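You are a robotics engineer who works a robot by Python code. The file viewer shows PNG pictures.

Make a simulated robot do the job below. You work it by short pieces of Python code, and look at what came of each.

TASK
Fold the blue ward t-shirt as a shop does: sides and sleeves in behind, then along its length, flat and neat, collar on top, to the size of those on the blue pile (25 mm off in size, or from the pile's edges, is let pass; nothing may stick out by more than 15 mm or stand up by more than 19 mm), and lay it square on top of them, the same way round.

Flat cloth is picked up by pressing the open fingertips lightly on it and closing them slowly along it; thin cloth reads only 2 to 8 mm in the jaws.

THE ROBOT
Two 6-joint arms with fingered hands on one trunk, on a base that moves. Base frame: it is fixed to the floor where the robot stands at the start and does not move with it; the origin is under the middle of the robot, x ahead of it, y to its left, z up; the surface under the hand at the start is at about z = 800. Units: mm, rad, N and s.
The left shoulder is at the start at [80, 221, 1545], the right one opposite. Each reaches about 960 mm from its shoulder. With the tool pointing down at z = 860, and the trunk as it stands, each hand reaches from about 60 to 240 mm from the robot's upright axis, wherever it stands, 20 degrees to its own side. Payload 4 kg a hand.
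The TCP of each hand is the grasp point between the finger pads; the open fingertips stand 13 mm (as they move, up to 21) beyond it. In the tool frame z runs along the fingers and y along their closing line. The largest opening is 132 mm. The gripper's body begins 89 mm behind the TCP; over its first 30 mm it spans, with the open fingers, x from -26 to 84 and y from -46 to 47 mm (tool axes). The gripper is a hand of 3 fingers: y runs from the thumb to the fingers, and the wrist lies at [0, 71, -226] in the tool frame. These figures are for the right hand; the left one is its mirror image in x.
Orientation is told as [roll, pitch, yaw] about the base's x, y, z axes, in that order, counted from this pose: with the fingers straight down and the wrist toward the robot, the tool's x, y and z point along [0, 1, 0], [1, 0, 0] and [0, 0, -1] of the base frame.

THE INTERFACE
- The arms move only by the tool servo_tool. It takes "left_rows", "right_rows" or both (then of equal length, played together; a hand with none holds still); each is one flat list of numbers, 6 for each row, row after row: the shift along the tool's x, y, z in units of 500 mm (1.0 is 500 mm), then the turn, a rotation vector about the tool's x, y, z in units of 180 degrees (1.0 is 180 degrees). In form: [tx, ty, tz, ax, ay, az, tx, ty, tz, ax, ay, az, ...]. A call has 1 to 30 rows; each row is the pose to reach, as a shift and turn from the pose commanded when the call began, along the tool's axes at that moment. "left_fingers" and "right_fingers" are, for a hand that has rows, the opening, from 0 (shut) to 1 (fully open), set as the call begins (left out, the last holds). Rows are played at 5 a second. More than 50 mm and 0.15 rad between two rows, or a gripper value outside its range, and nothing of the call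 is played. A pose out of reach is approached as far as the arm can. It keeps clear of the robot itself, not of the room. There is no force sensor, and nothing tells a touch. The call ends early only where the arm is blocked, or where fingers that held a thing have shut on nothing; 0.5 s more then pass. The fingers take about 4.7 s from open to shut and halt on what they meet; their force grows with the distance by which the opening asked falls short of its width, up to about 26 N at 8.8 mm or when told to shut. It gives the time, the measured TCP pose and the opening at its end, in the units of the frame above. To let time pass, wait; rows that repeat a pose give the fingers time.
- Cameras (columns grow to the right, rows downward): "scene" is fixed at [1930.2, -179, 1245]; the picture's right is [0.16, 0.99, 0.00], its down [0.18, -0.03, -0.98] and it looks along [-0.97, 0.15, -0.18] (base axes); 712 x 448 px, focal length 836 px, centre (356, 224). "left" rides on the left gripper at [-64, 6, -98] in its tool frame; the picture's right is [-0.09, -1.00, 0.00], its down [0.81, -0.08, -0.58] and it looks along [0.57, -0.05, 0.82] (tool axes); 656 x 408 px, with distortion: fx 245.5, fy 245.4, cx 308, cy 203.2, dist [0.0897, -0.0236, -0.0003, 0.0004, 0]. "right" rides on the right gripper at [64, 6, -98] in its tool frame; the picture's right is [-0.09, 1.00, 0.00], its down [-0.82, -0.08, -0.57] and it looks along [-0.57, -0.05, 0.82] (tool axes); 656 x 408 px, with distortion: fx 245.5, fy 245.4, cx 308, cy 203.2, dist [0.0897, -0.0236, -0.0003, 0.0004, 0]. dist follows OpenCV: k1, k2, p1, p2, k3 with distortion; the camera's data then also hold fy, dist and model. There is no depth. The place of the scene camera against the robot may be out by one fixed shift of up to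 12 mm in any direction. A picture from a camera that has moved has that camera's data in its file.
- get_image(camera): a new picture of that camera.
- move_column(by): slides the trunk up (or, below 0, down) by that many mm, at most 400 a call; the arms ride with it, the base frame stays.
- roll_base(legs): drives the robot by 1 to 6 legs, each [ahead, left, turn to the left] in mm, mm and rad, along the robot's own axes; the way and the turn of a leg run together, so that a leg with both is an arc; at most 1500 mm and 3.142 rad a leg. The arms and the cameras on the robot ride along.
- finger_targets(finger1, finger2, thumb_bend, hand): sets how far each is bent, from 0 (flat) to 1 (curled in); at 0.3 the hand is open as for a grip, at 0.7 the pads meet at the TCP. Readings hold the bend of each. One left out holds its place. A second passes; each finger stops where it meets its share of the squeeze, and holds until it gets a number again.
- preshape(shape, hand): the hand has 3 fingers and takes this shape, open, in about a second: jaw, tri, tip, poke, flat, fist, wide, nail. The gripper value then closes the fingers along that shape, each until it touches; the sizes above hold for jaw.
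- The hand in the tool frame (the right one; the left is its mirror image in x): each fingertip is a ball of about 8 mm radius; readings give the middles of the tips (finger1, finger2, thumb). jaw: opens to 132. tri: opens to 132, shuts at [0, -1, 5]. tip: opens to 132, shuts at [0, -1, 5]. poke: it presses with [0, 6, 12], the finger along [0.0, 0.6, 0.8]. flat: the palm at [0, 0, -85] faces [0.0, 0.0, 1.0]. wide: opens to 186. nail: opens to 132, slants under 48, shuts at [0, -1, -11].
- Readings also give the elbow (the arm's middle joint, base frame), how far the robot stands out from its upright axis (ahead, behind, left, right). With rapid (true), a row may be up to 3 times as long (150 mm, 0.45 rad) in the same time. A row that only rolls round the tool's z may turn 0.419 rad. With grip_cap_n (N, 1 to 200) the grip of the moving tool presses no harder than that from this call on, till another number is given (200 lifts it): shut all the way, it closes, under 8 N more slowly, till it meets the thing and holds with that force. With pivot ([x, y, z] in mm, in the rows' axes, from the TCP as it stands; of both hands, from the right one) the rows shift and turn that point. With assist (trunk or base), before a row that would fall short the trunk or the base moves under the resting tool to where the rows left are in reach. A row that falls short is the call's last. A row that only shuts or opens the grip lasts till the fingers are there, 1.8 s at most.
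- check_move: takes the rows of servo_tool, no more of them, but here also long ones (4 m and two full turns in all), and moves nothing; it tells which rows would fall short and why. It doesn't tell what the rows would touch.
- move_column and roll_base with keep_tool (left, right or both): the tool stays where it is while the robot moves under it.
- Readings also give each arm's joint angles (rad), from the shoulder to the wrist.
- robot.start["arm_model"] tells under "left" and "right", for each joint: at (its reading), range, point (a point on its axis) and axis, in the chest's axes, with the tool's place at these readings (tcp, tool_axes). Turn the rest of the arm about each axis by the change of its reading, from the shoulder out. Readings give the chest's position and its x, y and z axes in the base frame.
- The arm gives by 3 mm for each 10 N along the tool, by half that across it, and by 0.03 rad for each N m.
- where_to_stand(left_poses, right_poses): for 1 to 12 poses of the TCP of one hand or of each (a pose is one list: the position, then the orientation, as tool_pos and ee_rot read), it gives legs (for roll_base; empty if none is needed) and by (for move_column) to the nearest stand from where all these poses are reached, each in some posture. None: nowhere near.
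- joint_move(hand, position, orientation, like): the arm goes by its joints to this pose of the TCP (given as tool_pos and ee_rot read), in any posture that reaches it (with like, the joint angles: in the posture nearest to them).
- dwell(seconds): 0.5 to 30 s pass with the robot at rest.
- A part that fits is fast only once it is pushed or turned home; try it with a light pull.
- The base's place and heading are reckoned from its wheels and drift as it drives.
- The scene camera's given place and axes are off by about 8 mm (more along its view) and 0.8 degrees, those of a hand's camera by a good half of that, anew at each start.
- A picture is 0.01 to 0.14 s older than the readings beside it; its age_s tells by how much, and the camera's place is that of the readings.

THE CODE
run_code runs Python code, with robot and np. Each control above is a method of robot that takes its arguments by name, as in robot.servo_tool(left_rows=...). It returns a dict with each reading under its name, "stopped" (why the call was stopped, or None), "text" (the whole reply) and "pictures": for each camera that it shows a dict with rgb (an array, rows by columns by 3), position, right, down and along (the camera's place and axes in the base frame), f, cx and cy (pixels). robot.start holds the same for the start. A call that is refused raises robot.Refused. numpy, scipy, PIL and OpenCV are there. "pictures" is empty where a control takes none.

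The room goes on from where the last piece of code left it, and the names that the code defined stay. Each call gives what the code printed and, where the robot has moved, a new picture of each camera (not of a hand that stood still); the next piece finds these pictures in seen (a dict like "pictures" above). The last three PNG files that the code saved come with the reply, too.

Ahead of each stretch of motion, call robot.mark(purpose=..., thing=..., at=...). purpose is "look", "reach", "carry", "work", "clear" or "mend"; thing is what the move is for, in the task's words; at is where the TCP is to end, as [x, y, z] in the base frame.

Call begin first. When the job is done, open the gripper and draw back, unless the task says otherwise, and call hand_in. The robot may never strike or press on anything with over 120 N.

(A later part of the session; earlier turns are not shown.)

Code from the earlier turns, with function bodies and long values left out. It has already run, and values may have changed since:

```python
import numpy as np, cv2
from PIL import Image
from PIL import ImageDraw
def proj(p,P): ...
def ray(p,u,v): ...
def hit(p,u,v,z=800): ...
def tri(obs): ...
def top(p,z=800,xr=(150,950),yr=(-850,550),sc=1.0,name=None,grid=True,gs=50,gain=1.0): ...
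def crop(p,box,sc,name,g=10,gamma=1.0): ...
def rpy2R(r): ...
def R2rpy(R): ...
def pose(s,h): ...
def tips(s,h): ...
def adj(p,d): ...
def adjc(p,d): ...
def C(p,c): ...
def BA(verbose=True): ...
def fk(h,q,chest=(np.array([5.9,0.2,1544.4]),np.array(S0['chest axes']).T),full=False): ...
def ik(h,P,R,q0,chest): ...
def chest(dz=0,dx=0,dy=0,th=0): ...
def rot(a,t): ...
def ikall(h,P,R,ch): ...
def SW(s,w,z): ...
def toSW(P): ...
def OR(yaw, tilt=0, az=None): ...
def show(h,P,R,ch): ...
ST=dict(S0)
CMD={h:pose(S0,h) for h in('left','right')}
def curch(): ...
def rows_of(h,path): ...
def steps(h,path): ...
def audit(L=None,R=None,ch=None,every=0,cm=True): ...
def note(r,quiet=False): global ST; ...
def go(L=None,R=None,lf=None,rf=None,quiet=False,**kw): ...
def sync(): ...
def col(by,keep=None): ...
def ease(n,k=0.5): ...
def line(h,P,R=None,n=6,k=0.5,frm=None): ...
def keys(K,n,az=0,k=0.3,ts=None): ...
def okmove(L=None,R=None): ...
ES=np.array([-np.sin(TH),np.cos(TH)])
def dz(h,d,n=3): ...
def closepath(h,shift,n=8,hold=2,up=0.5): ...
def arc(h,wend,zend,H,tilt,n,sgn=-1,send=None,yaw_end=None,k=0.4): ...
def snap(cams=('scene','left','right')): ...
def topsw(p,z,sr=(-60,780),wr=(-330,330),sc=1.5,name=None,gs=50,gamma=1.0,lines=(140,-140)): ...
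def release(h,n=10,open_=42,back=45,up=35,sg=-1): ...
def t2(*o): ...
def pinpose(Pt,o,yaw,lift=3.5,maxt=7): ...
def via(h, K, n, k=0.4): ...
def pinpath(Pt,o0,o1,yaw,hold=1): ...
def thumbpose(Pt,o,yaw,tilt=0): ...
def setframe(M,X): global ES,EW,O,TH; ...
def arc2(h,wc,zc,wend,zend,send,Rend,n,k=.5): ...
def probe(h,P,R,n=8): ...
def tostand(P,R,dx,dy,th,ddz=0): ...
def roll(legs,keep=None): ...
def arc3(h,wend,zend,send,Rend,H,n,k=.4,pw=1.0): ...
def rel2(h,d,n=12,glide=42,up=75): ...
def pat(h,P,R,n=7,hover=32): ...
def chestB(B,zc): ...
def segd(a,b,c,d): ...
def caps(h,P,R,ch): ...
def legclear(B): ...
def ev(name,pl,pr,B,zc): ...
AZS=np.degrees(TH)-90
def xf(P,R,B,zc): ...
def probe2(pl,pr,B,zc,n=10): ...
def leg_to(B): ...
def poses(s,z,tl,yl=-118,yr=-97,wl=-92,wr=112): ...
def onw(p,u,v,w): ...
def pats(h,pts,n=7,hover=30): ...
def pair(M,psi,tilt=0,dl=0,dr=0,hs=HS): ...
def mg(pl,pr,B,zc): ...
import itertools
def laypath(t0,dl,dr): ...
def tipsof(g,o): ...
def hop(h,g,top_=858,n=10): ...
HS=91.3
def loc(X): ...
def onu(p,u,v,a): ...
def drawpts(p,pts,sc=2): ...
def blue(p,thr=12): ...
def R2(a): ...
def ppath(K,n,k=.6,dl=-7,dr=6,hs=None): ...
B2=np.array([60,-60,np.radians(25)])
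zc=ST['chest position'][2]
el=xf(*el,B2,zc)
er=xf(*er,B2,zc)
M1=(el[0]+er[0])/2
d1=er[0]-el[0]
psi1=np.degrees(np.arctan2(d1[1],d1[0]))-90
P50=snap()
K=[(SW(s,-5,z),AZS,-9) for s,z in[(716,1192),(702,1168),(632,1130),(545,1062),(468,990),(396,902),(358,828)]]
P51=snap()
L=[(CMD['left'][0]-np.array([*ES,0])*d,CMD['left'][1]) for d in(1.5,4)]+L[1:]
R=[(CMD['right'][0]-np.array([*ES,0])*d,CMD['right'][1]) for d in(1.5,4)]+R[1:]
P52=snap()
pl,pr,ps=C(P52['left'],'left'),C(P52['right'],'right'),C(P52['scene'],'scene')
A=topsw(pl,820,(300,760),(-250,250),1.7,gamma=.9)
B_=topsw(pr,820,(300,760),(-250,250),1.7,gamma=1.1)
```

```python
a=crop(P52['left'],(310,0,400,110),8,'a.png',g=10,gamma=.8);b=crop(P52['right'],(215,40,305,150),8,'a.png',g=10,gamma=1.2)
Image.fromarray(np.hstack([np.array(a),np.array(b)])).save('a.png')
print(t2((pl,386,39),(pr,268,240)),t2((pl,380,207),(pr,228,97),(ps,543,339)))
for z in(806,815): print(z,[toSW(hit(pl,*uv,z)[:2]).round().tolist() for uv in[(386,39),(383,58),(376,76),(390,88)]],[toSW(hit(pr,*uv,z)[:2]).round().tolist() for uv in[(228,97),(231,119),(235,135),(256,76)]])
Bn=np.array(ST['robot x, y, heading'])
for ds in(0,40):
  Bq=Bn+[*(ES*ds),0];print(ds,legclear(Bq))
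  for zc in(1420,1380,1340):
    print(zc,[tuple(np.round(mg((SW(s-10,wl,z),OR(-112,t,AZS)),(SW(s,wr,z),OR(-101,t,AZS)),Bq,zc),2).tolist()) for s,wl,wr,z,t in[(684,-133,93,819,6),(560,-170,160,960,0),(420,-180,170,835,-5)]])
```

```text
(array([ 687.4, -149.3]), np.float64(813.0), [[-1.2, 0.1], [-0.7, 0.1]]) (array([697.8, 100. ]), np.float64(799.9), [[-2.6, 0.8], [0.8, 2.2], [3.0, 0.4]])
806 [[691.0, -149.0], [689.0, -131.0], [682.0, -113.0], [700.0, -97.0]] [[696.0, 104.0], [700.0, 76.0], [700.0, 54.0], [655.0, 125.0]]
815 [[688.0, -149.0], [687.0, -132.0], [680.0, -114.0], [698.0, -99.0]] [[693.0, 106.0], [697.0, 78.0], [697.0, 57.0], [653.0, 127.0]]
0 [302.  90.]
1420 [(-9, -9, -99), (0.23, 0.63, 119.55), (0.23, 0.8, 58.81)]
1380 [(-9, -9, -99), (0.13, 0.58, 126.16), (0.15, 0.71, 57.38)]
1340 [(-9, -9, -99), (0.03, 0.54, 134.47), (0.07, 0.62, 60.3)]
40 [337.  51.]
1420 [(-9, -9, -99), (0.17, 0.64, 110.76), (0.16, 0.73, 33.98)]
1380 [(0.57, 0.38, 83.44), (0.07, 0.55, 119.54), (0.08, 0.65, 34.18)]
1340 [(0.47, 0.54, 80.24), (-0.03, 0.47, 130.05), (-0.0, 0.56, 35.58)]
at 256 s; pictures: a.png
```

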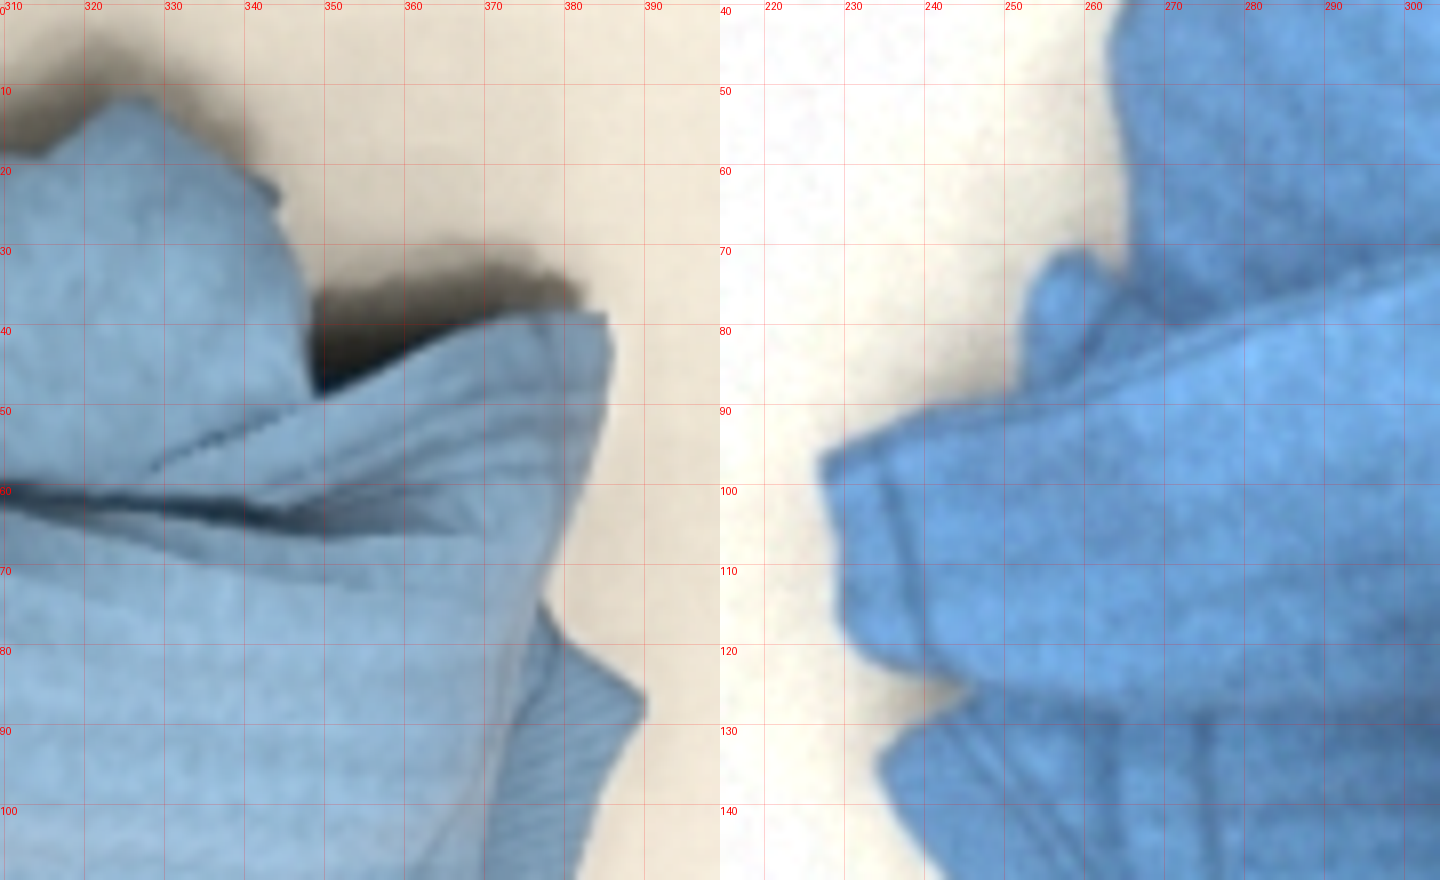

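```python
def colclear(B):
    # column corners against the table's near edge
    c=[np.array(B[:2])+R2(B[2])@np.array(v) for v in[(-75,120),(-75,-120),(-240,-120),(-240,120)]]
    return min(96+(p[1]+744)*0.0686-p[0] for p in c)
def scan(posefs,bxs,bys,ths,zcs,top_=10,lmin=15):
    res=[]
    for bx,by,th,zc in itertools.product(bxs,bys,ths,zcs):
        Br=np.array([bx,by,np.radians(th)])
        if legclear(Br).min()<lmin or colclear(Br)<40: continue
        m=np.array([mg(*p,Br,zc) for p in posefs])
        res.append((float(round(min(m[:,:2].min(),(m[:,2].min()+35)/100),2)),bx,by,th,zc,m[:,0].round(2).tolist(),m[:,1].round(2).tolist(),m[:,2].round().tolist(),float(legclear(Br).min())))
    for r in sorted(res,reverse=True)[:top_]: print(r)
def hp(s,z,wl,wr,yl,yr,t=0): return (SW(s,wl,z),OR(yl,t,AZS)),(SW(s,wr,z),OR(yr,t,AZS))
for yl,yr in((-115,-100),(-135,-110)):
    print('end',yl,yr)
    scan([hp(170,950,-225,195,yl,yr),hp(45,828,-235,205,yl,yr,-5)],(-80,-50,-20,10,40),(-330,-370,-410,-450),(25,35,45,55),(1380,1440,1500),5)
print('start')
scan([((SW(672,-137,817),OR(-112,5,AZS)),(SW(682,91,818),OR(-101,6,AZS))),hp(560,960,-215,185,-115,-100)],(-20,10,40,70),(-100,-60,-20,20),(25,35,45,55),(1380,1440,1500),8)
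```

```text
end -115 -100
(0.61, -80, -450, 55, 1500, [0.61, 0.7], [0.8, 0.65], [120.0, 123.0], 17.0)
(0.56, -80, -410, 55, 1500, [0.56, 0.62], [0.74, 0.7], [97.0, 105.0], 40.0)
(0.54, -50, -410, 55, 1500, [0.54, 0.61], [0.7, 0.81], [101.0, 85.0], 16.0)
(0.52, -80, -370, 55, 1500, [0.52, 0.54], [0.67, 0.72], [73.0, 91.0], 63.0)
(0.51, -80, -410, 45, 1500, [0.51, 0.58], [0.83, 0.51], [119.0, 139.0], 52.0)
end -135 -110
(0.66, -80, -370, 45, 1500, [0.66, 0.66], [0.84, 0.68], [111.0, 117.0], 80.0)
(0.64, -50, -410, 35, 1500, [0.64, 0.71], [0.75, 0.65], [156.0, 149.0], 36.0)
(0.63, -80, -410, 45, 1500, [0.63, 0.75], [0.8, 0.63], [134.0, 136.0], 52.0)
(0.62, -50, -370, 45, 1500, [0.64, 0.62], [0.78, 0.89], [116.0, 97.0], 59.0)
(0.62, -50, -410, 45, 1500, [0.62, 0.72], [0.74, 0.86], [139.0, 117.0], 31.0)
start
(0.5, 40, -20, 55, 1500, [0.69, 0.5], [0.71, 0.63], [74.0, 97.0], 113.0)
(0.45, 40, 20, 55, 1500, [0.75, 0.45], [0.78, 0.58], [62.0, 71.0], 80.0)
(0.45, 10, 20, 55, 1500, [0.45, 0.47], [0.73, 0.6], [59.0, 64.0], 97.0)
(0.43, 10, -60, 55, 1440, [0.74, 0.43], [0.68, 0.58], [73.0, 115.0], 163.0)
(0.41, -20, -20, 55, 1440, [0.55, 0.41], [0.7, 0.55], [59.0, 83.0], 147.0)
(0.4, 40, 20, 45, 1500, [0.92, 0.4], [0.63, 0.64], [73.0, 93.0], 65.0)
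(0.38, 10, -20, 55, 1440, [0.82, 0.38], [0.7, 0.52], [62.0, 90.0], 130.0)
(0.38, -20, -60, 55, 1440, [0.4, 0.45], [0.38, 0.61], [73.0, 107.0], 180.0)
at 256 s; pictures: none, as the robot has not moved
```

```python
def fingerpose(Pf,o,yaw,tilt=0):
    # Pf: middle of the two fingertips; tilt>0 lowers the thumb
    R=OR(yaw,tilt,yaw);return (np.array(Pf)-R@np.array([0,o/2+8,5.2]),R)
robot.mark(purpose='mend',thing='hem corners of the blue t-shirt',at=SW(682,91,818).tolist())
B3=np.array([28,-20,np.radians(50)])
print(mg(CMD['left'],CMD['right'],B3,1585))
roll([leg_to(B3)],keep='both')
col(-90)
gl=fingerpose(SW(654,-139,813.6),30,-105,3.5);gr=fingerpose(SW(662,92,815),30,-99,5)
print(tipsof(gl,30));print(tipsof(gr,30))
L=via('left',[(gl[0]+[0,0,85]-np.array([*ES,0])*12,gl[1]),(gl[0]+[0,0,42],gl[1])],9,k=.6);R=via('right',[(gr[0]+[0,0,85]-np.array([*ES,0])*12,gr[1]),(gr[0]+[0,0,42],gr[1])],9,k=.6)
audit(L,R,cm=False)
if okmove(L,R): go(L,R,lf=30,rf=30)
P53=snap()
pl,pr,ps=C(P53['left'],'left'),C(P53['right'],'right'),C(P53['scene'],'scene')
def marks(I,pts,sr,wr,sc):
    d=ImageDraw.Draw(I)
    for s,w in pts:
        c,r=(sr[1]-s)*sc,(wr[1]-w)*sc;d.ellipse([c-8*sc,r-8*sc,c+8*sc,r+8*sc],outline=(255,255,0))
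    return I
A=marks(topsw(pl,810,(590,750),(-210,-50),4,gs=20,gamma=.8,lines=()),[t[0] for t in tipsof(gl,30)],(590,750),(-210,-50),4)
B_=marks(topsw(pr,810,(590,750),(10,170),4,gs=20,lines=()),[t[0] for t in tipsof(gr,30)],(590,750),(10,170),4)
Image.fromarray(np.hstack([np.array(A),np.array(B_)])).save('c.png')
```

```text
(np.float64(0.5072527324116372), np.float64(0.6421125054979304), np.float64(45.91341407570931))
t 259.8 stopped None chest [34.4, -19.0, 1584.6] base [28.0, -19.3, 0.874]
  left [ 464.1  260.3 1059.3] err [0. 0. 0.] [0. 0. 0.] w 75.3 tips [[45.9, 5.7], [45.5, 5.2], [-46.1, 4.1]] low [1045.6 1046.1 1047.2]
  right [ 681.3  227.  1058.6] err [0. 0. 0.] [0. 0. 0.] w 74.8 tips [[45.0, 4.7], [45.8, 4.7], [-47.1, 3.7]] low [1045.8 1045.8 1047. ]
t 261.6 stopped None chest [33.7, -18.6, 1494.3] base [28.1, -19.3, 0.874]
  left [463.4 260.5 970.1] err [0. 0. 0.] [0. 0. 0.] w 75.3 tips [[45.9, 5.7], [45.5, 5.2], [-46.1, 4.1]] low [956.5 957.  957.9]
  right [681.  227.4 969.3] err [0. 0. 0.] [0. 0. 0.] w 74.8 tips [[45.0, 4.7], [45.8, 4.7], [-47.1, 3.7]] low [956.5 956.5 957.7]
[([652.7, -127.1], np.float64(805.6)), ([655.3, -150.9], np.float64(805.6)), ([700.7, -133.8], np.float64(803.7))]
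[([661.9, 104.0], np.float64(807.0)), ([662.1, 80.0], np.float64(807.0)), ([708.9, 92.3], np.float64(803.9))]
left 9 step 21.0 0.021 min margin 0.52 at 0 max dq 0.07
right 9 step 21.6 0.019 min margin 0.66 at 4 max dq 0.10
t 264.5 stopped None chest [34.1, -17.5, 1494.3] base [28.1, -19.3, 0.874]
  left [449.4 351.3 858.7] err [ 0.2  1.1 -0.7] [ 0.003 -0.001 -0.005] w 30.3 tips [[23.0, 4.7], [23.0, 4.5], [-23.8, 4.7]] low [847.3 847.5 844.6]
  right [675.5 325.2 860.3] err [-0.9  1.4  0.1] [ 0.002  0.002 -0.003] w 28.9 tips [[23.4, 5.2], [21.4, 5.6], [-24.3, 3.9]] low [849.1 848.6 846.3]
at 265 s; pictures: scene, right, left, c.png
```

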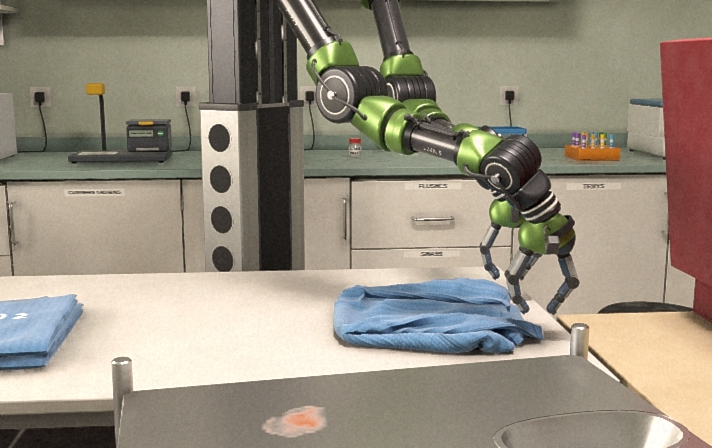

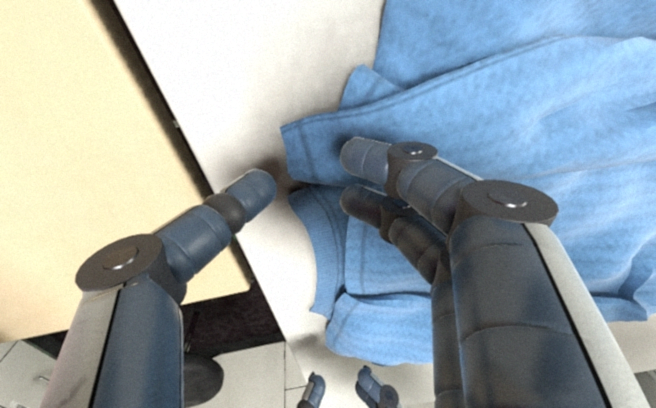

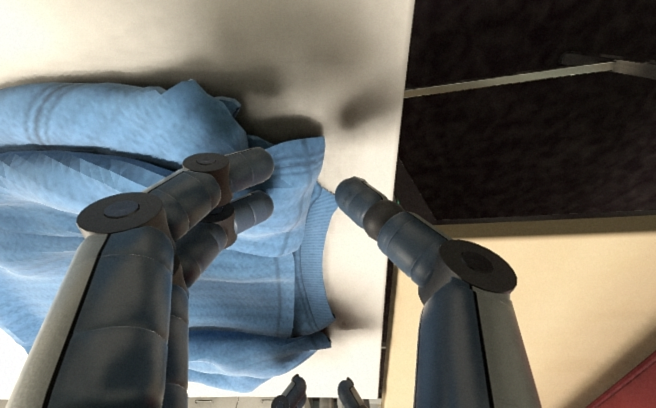

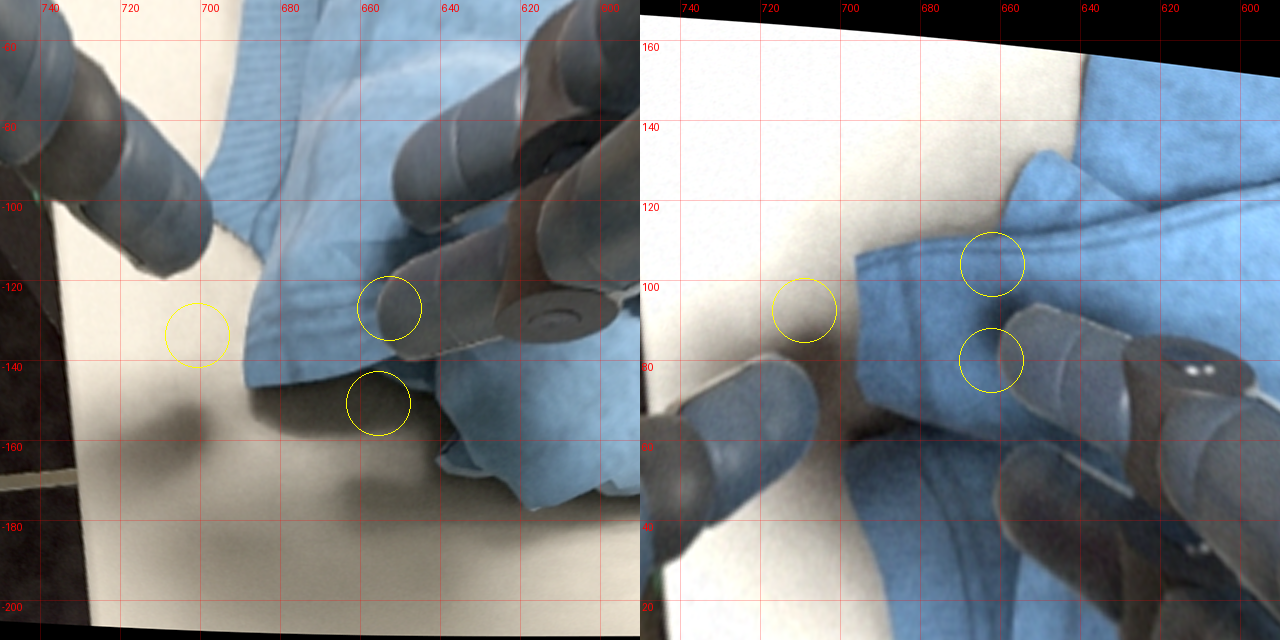

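```python
gl=fingerpose(SW(657,-134,813.0),30,-103,3.2);gr=fingerpose(SW(663,91,814.4),30,-99,5)
L=line('left',*gl,n=4,k=.9);R=line('right',*gr,n=4,k=.9)
go(L,R)
for h in('left','right'): print(h,[ (toSW(t[:2]).round(1),round(t[2]-8,1)) for t in tips(ST,h)])
robot.mark(purpose='mend',thing='pinch the hem corners of the blue t-shirt',at=SW(670,91,818).tolist())
go(closepath('left',15,n=5,hold=2,up=0.0),closepath('right',15,n=5,hold=2,up=0.3),lf=0,rf=0)
P54=snap()
L=via('left',[(SW(655,-136,855),OR(-105,2,AZS)),(SW(615,-150,915),OR(-110,0,AZS))],7,k=.6);R=via('right',[(SW(661,94,855),OR(-99,3,AZS)),(SW(618,115,915),OR(-99,0,AZS))],7,k=.6)
robot.mark(purpose='mend',thing='unfold the hem half of the blue t-shirt',at=SW(45,205,828).tolist())
if okmove(L,R): go(L,R)
P55=snap()
Image.fromarray(np.hstack([np.vstack([P54['left']['rgb'],P54['right']['rgb']]),np.vstack([P55['left']['rgb'],P55['right']['rgb']])])).save('b.png')
crop(P55['scene'],(290,200,590,380),5,'a.png',g=0)
```

```text
t 265.8 stopped None chest [33.5, -18.1, 1494.5] base [28.1, -19.3, 0.874]
  left [453.6 353.6 817.5] err [-0.2  1.   0.6] [-0.005  0.003 -0.001] w 30.6 tips [[23.0, 4.7], [23.0, 4.5], [-23.8, 4.7]] low [806.2 806.4 803.4]
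  right [675.6 326.7 818.8] err [0.  1.7 1.2] [ 0.001 -0.    -0.003] w 29.2 tips [[23.4, 5.2], [21.4, 5.6], [-24.3, 3.9]] low [807.6 807.1 804.8]
left [(array([ 658.9, -146.4]), np.float64(806.2)), (array([ 657.1, -122.6]), np.float64(806.4)), (array([ 704.6, -130.6]), np.float64(803.4))]
right [(array([664.2, 102.2]), np.float64(807.6)), (array([666.4,  79. ]), np.float64(807.1)), (array([712. ,  91.3]), np.float64(804.8))]
t 268.2 stopped None chest [33.0, -18.6, 1494.3] base [28.0, -19.3, 0.874]
  left [451.2 339.  817.7] err [0.8 1.  0.8] [ 0.002 -0.    -0.   ] w 0.0 tips [[3.7, 6.7], [5.0, 5.2], [-7.2, 4.8]] low [803.2 804.8 804.5]
  right [673.2 311.9 819.3] err [-0.   1.7  1.4] [ 0.003 -0.001 -0.003] w 0.0 tips [[4.5, 6.8], [5.7, 4.8], [-6.5, 4.5]] low [804.9 807.  806.3]
t 270.3 stopped None chest [33.8, -18.5, 1494.3] base [28.1, -19.3, 0.874]
  left [426.1 291.5 915.1] err [-0.3  0.7  0.1] [-0.003 -0.001 -0.002] w 0.0 tips [[2.5, 4.7], [3.5, 4.2], [-5.3, 4.1]] low [902.4 902.9 903. ]
  right [687.6 254.7 915.1] err [-1.2  0.9  0.1] [-0.002  0.002 -0.002] w 0.0 tips [[4.7, 6.4], [5.0, 5.8], [-5.9, 5.0]] low [900.7 901.3 902.1]
at 271 s; pictures: scene, right, left, b.png, a.png
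```

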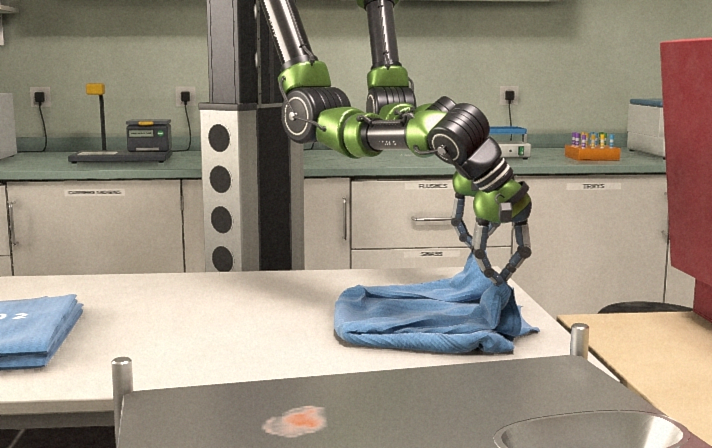

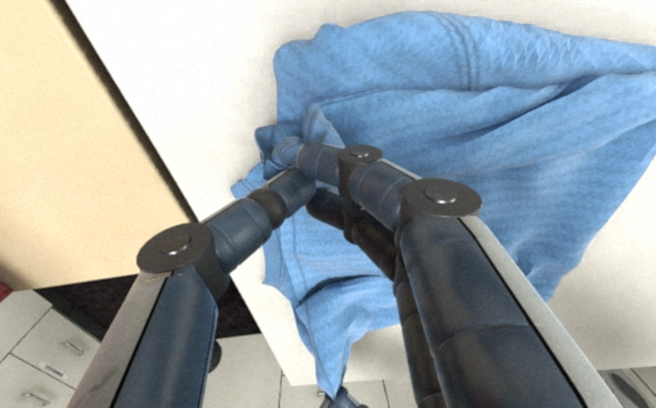

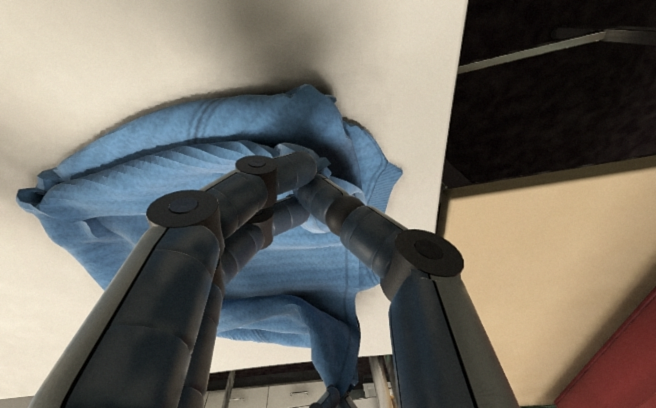

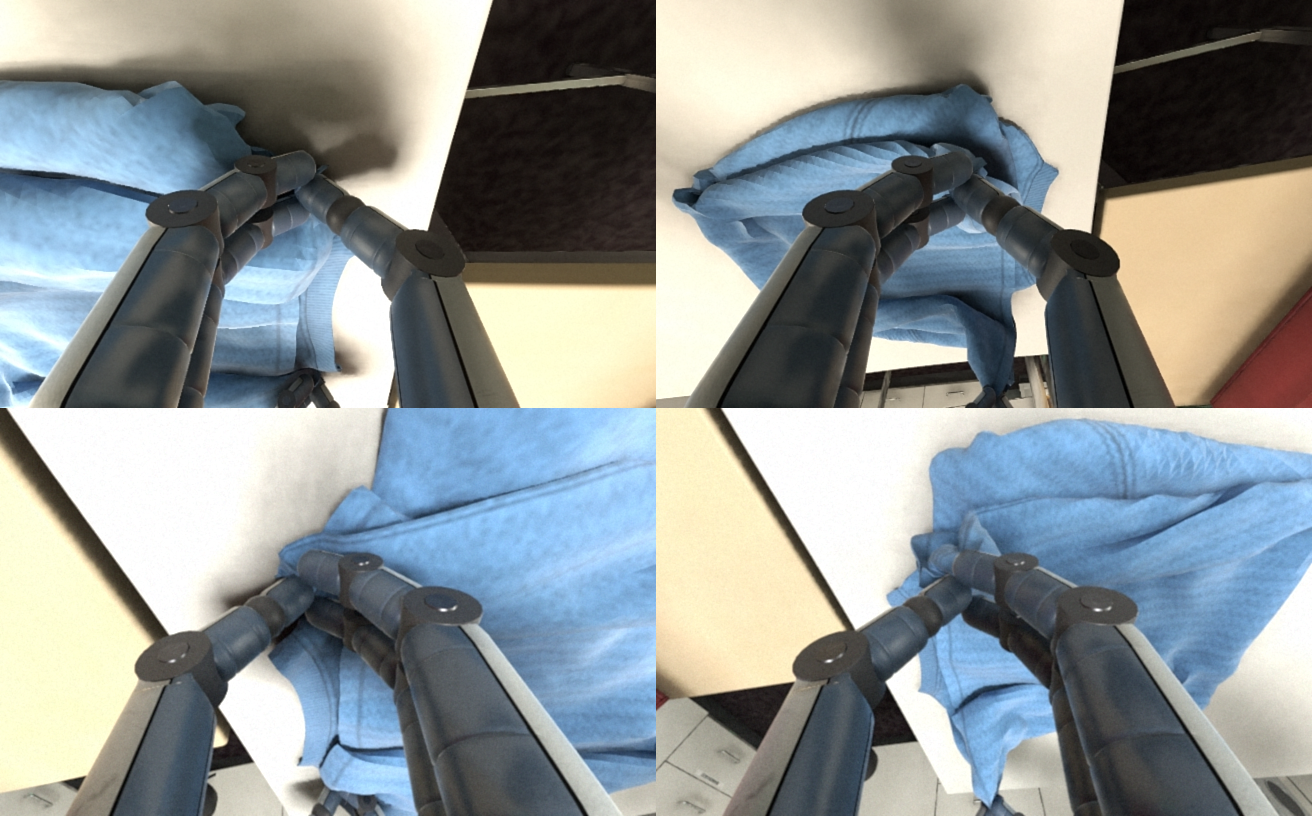

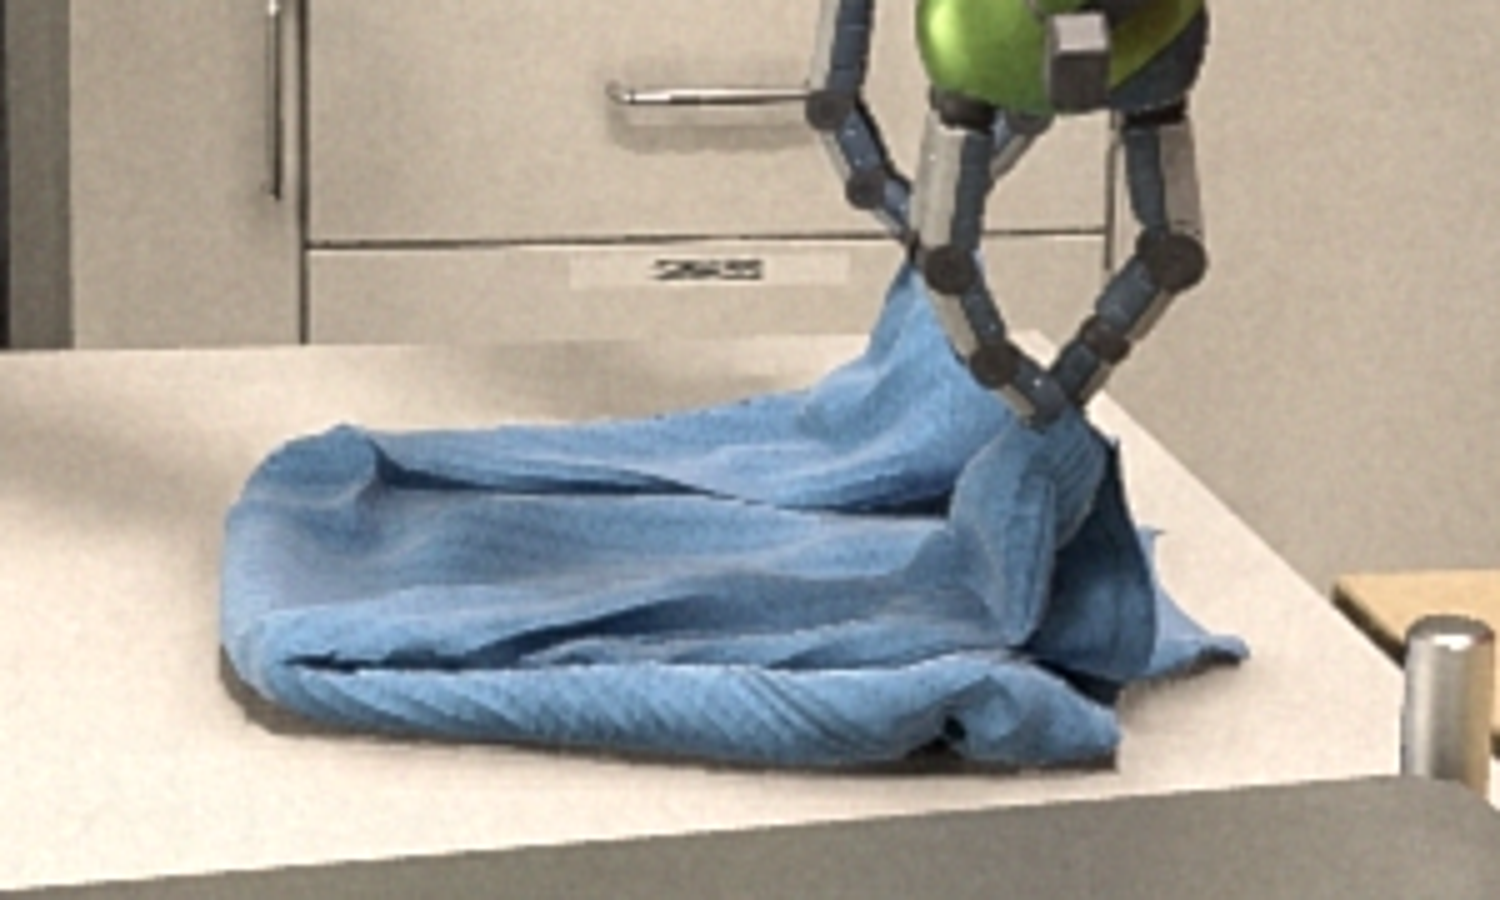

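```python
L=via('left',[(SW(570,-190,965),OR(-116,0,AZS)),(SW(520,-222,1005),OR(-122,0,AZS))],8,k=.6);R=via('right',[(SW(570,158,965),OR(-100,0,AZS)),(SW(520,190,1005),OR(-102,0,AZS))],8,k=.6)
audit(L,R,cm=False)
if okmove(L,R): go(L,R)
P56=snap()
Image.fromarray(np.vstack([P56['left']['rgb'],P56['right']['rgb']])).resize((984,1224),Image.BICUBIC).save('b.png')
crop(P56['scene'],(290,160,590,380),4,'a.png',g=0)
```

```text
left 8 step 23.9 0.035 min margin 0.38 at 7 max dq 0.09
right 8 step 24.4 0.011 min margin 0.52 at 7 max dq 0.05
t 272.7 stopped None chest [33.5, -18.9, 1494.3] base [28.1, -19.3, 0.874]
  left [ 340.2  208.5 1004.8] err [-0.7  0.8 -0.2] [-0.001  0.003 -0.002] w 0.0 tips [[2.5, 4.7], [3.5, 4.2], [-5.3, 4.1]] low [992.1 992.6 992.7]
  right [ 747.   146.8 1004.8] err [-1.2  1.2 -0.2] [ 0.001  0.004 -0.002] w 0.0 tips [[4.7, 6.4], [5.0, 5.8], [-5.9, 5.0]] low [990.4 991.  991.8]
at 274 s; pictures: scene, right, left, b.png, a.png
```

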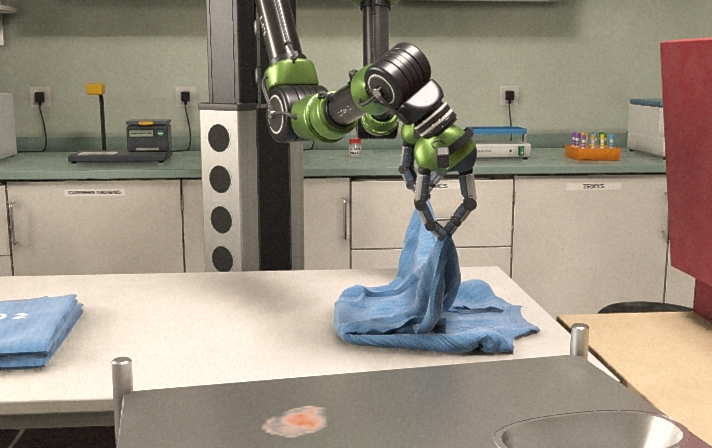

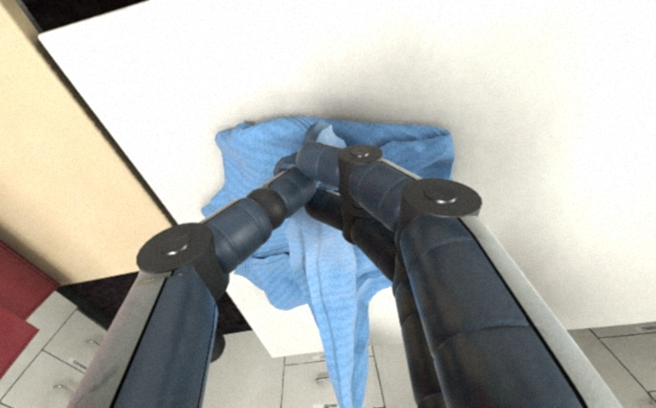

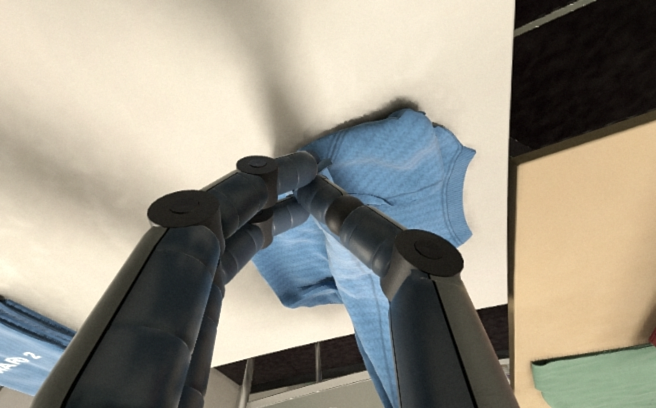

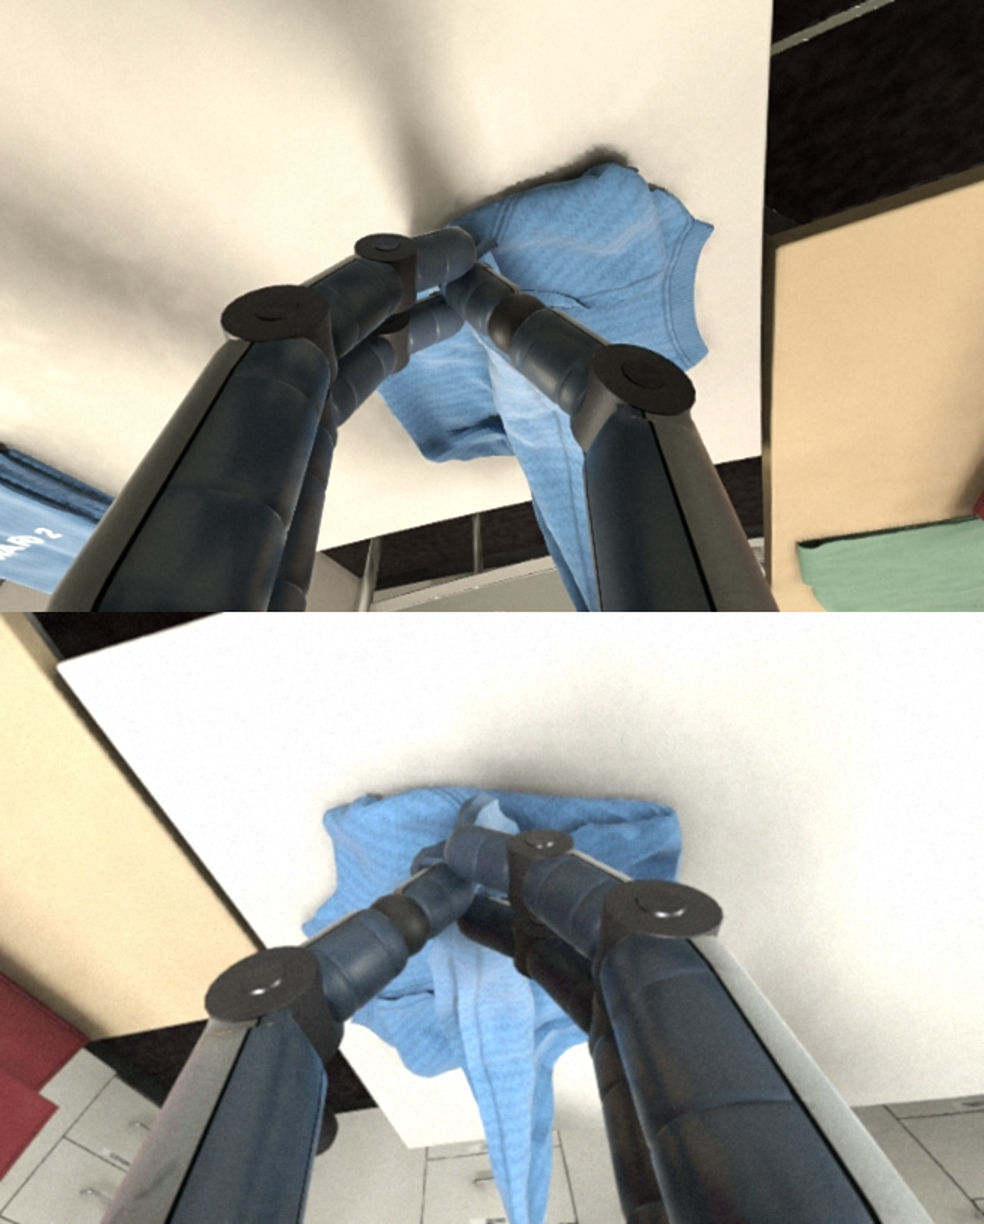

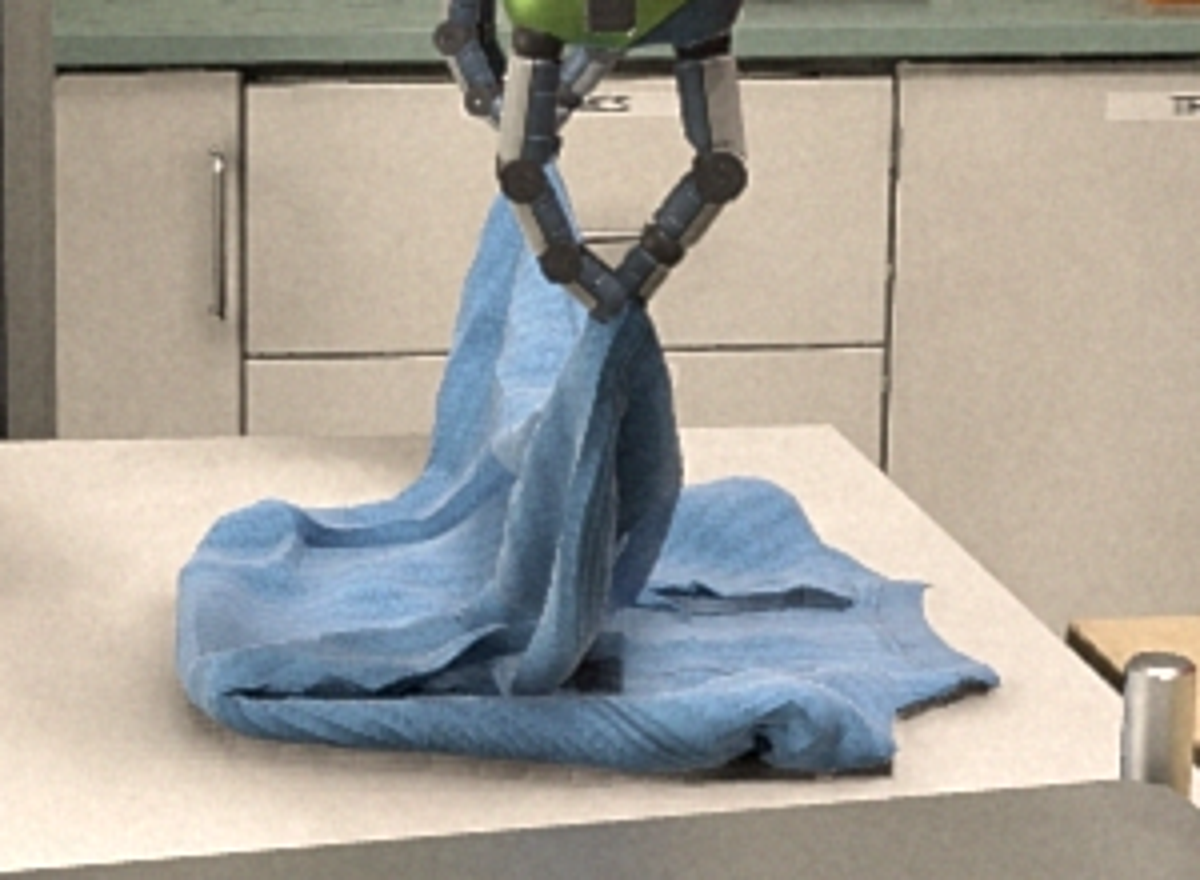

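```python
b=np.array(ST['robot x, y, heading'])
roll([leg_to(b+[*(-ES*362),0])])
print([toSW(CMD[h][0][:2]) for h in CMD])
L=via('left',[(SW(110,-236,935),OR(-124,0,AZS)),(SW(52,-240,850),OR(-126,-3,AZS))],9,k=.7);R=via('right',[(SW(110,203,935),OR(-104,0,AZS)),(SW(52,206,850),OR(-106,-3,AZS))],9,k=.7)
audit(L,R,cm=False)
if okmove(L,R): go(L,R)
P57=snap()
Image.fromarray(np.vstack([P57['left']['rgb'],P57['right']['rgb']])).resize((984,1224),Image.BICUBIC).save('b.png')
crop(P57['scene'],(90,200,590,380),3,'a.png',g=0)
```

```text
t 275.8 stopped None chest [-24.4, -386.1, 1494.3] base [-29.5, -384.2, 0.88]
  left [ 280.9 -153.2 1005.2] err [0. 0. 0.] [0. 0. 0.] w 0.0 tips [[2.5, 4.7], [3.5, 4.2], [-5.3, 4.1]] low [992.5 992.9 993.1]
  right [ 688.3 -213.4 1005.9] err [0. 0. 0.] [0. 0. 0.] w 0.0 tips [[3.6, 4.7], [5.0, 5.8], [-5.9, 5.0]] low [993.2 992.1 992.9]
[array([ 154.128, -226.845]), array([156.104, 184.974])]
left 9 step 27.8 0.016 min margin 0.40 at 0 max dq 0.07
right 9 step 28.2 0.017 min margin 0.54 at 0 max dq 0.06
t 278.8 stopped None chest [-23.8, -380.3, 1494.3] base [-29.6, -383.7, 0.878]
  left [ 253.1 -249.4  849.3] err [ 0.6  2.8 -0.7] [-0.    -0.001  0.001] w 0.0 tips [[2.5, 4.7], [3.5, 4.2], [-5.3, 4.1]] low [836.8 836.7 837.5]
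  right [ 694.  -317.1  849.3] err [ 0.6  2.4 -0.7] [-0.005  0.002  0.003] w 0.0 tips [[3.6, 4.7], [5.0, 5.8], [-5.9, 5.0]] low [836.3 835.4 836.6]
at 279 s; pictures: scene, right, left, b.png, a.png
```

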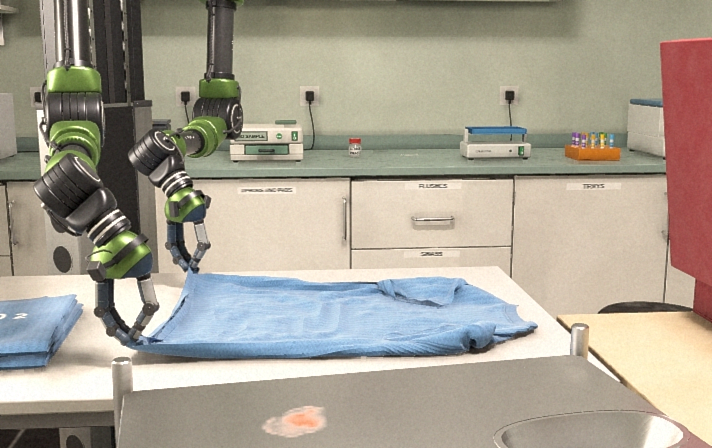

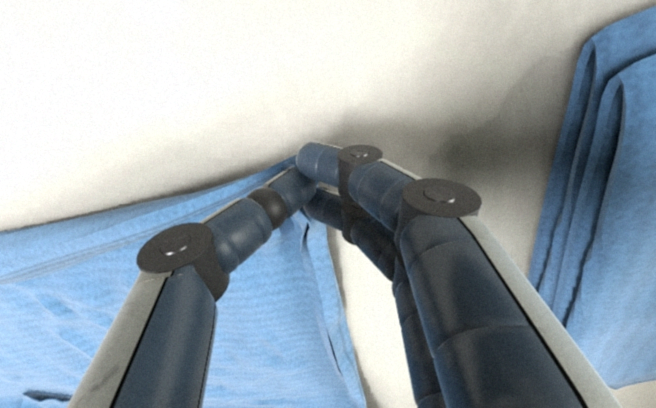

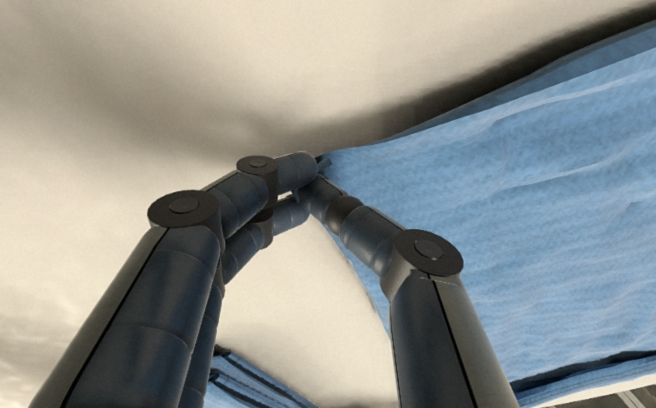

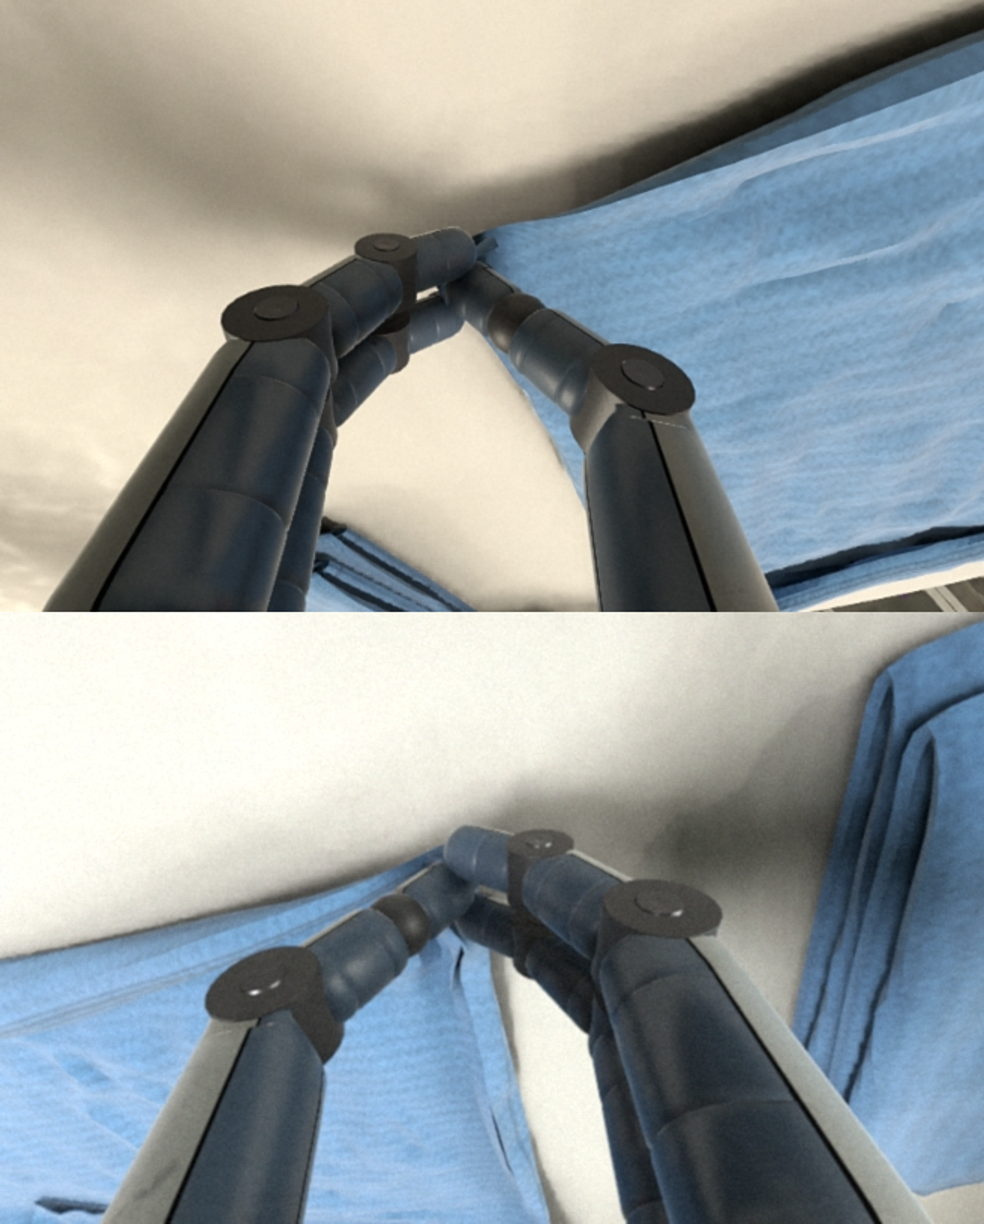

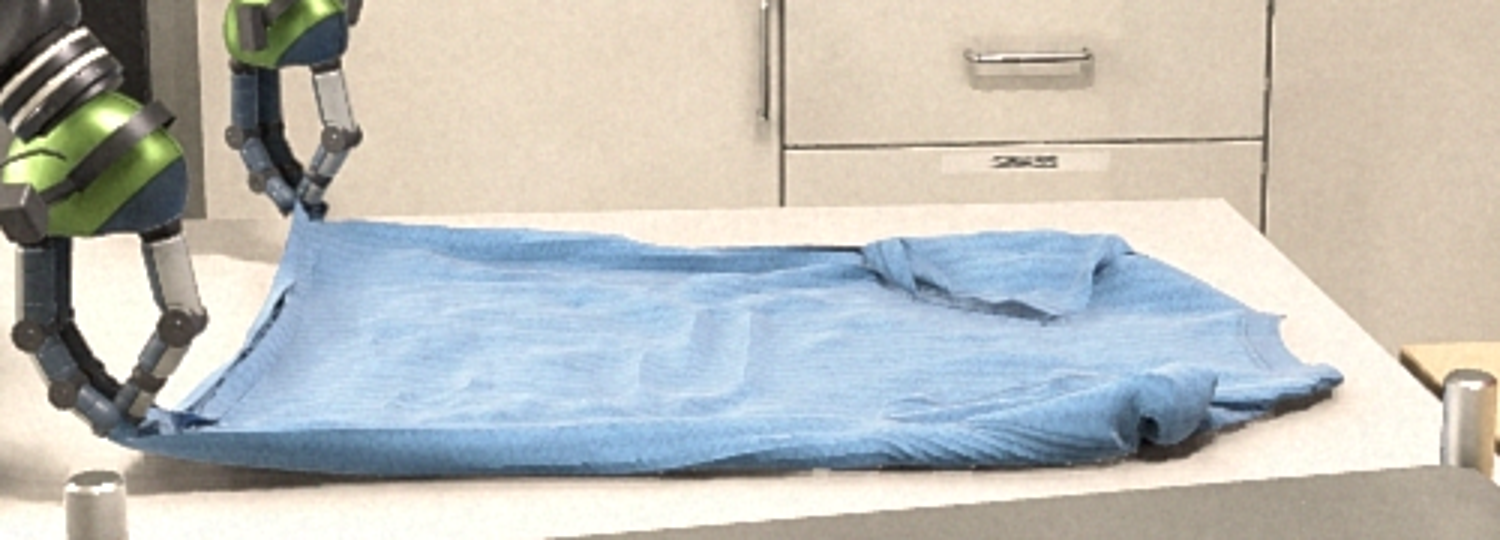

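```python
ps=C(P57['scene'],'scene')
crop(P57['scene'],(350,265,560,365),7,'a.png',g=0)
topsw(ps,808,(0,760),(-300,300),1.8,'b.png')
p0=C(robot.start['pictures']['scene'],'scene')
A=topsw(C(P56['left'],'left'),812,(450,760),(-260,240),1.6,gamma=.8);B_=topsw(C(P56['right'],'right'),812,(450,760),(-260,240),1.6,gamma=1.1)
Image.fromarray(np.hstack([np.array(A),np.array(B_)])).save('c.png')
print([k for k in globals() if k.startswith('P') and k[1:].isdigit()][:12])
```

```text
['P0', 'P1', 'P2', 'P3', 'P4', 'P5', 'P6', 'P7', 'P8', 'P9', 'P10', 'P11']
at 279 s; pictures: a.png, b.png, c.png
```

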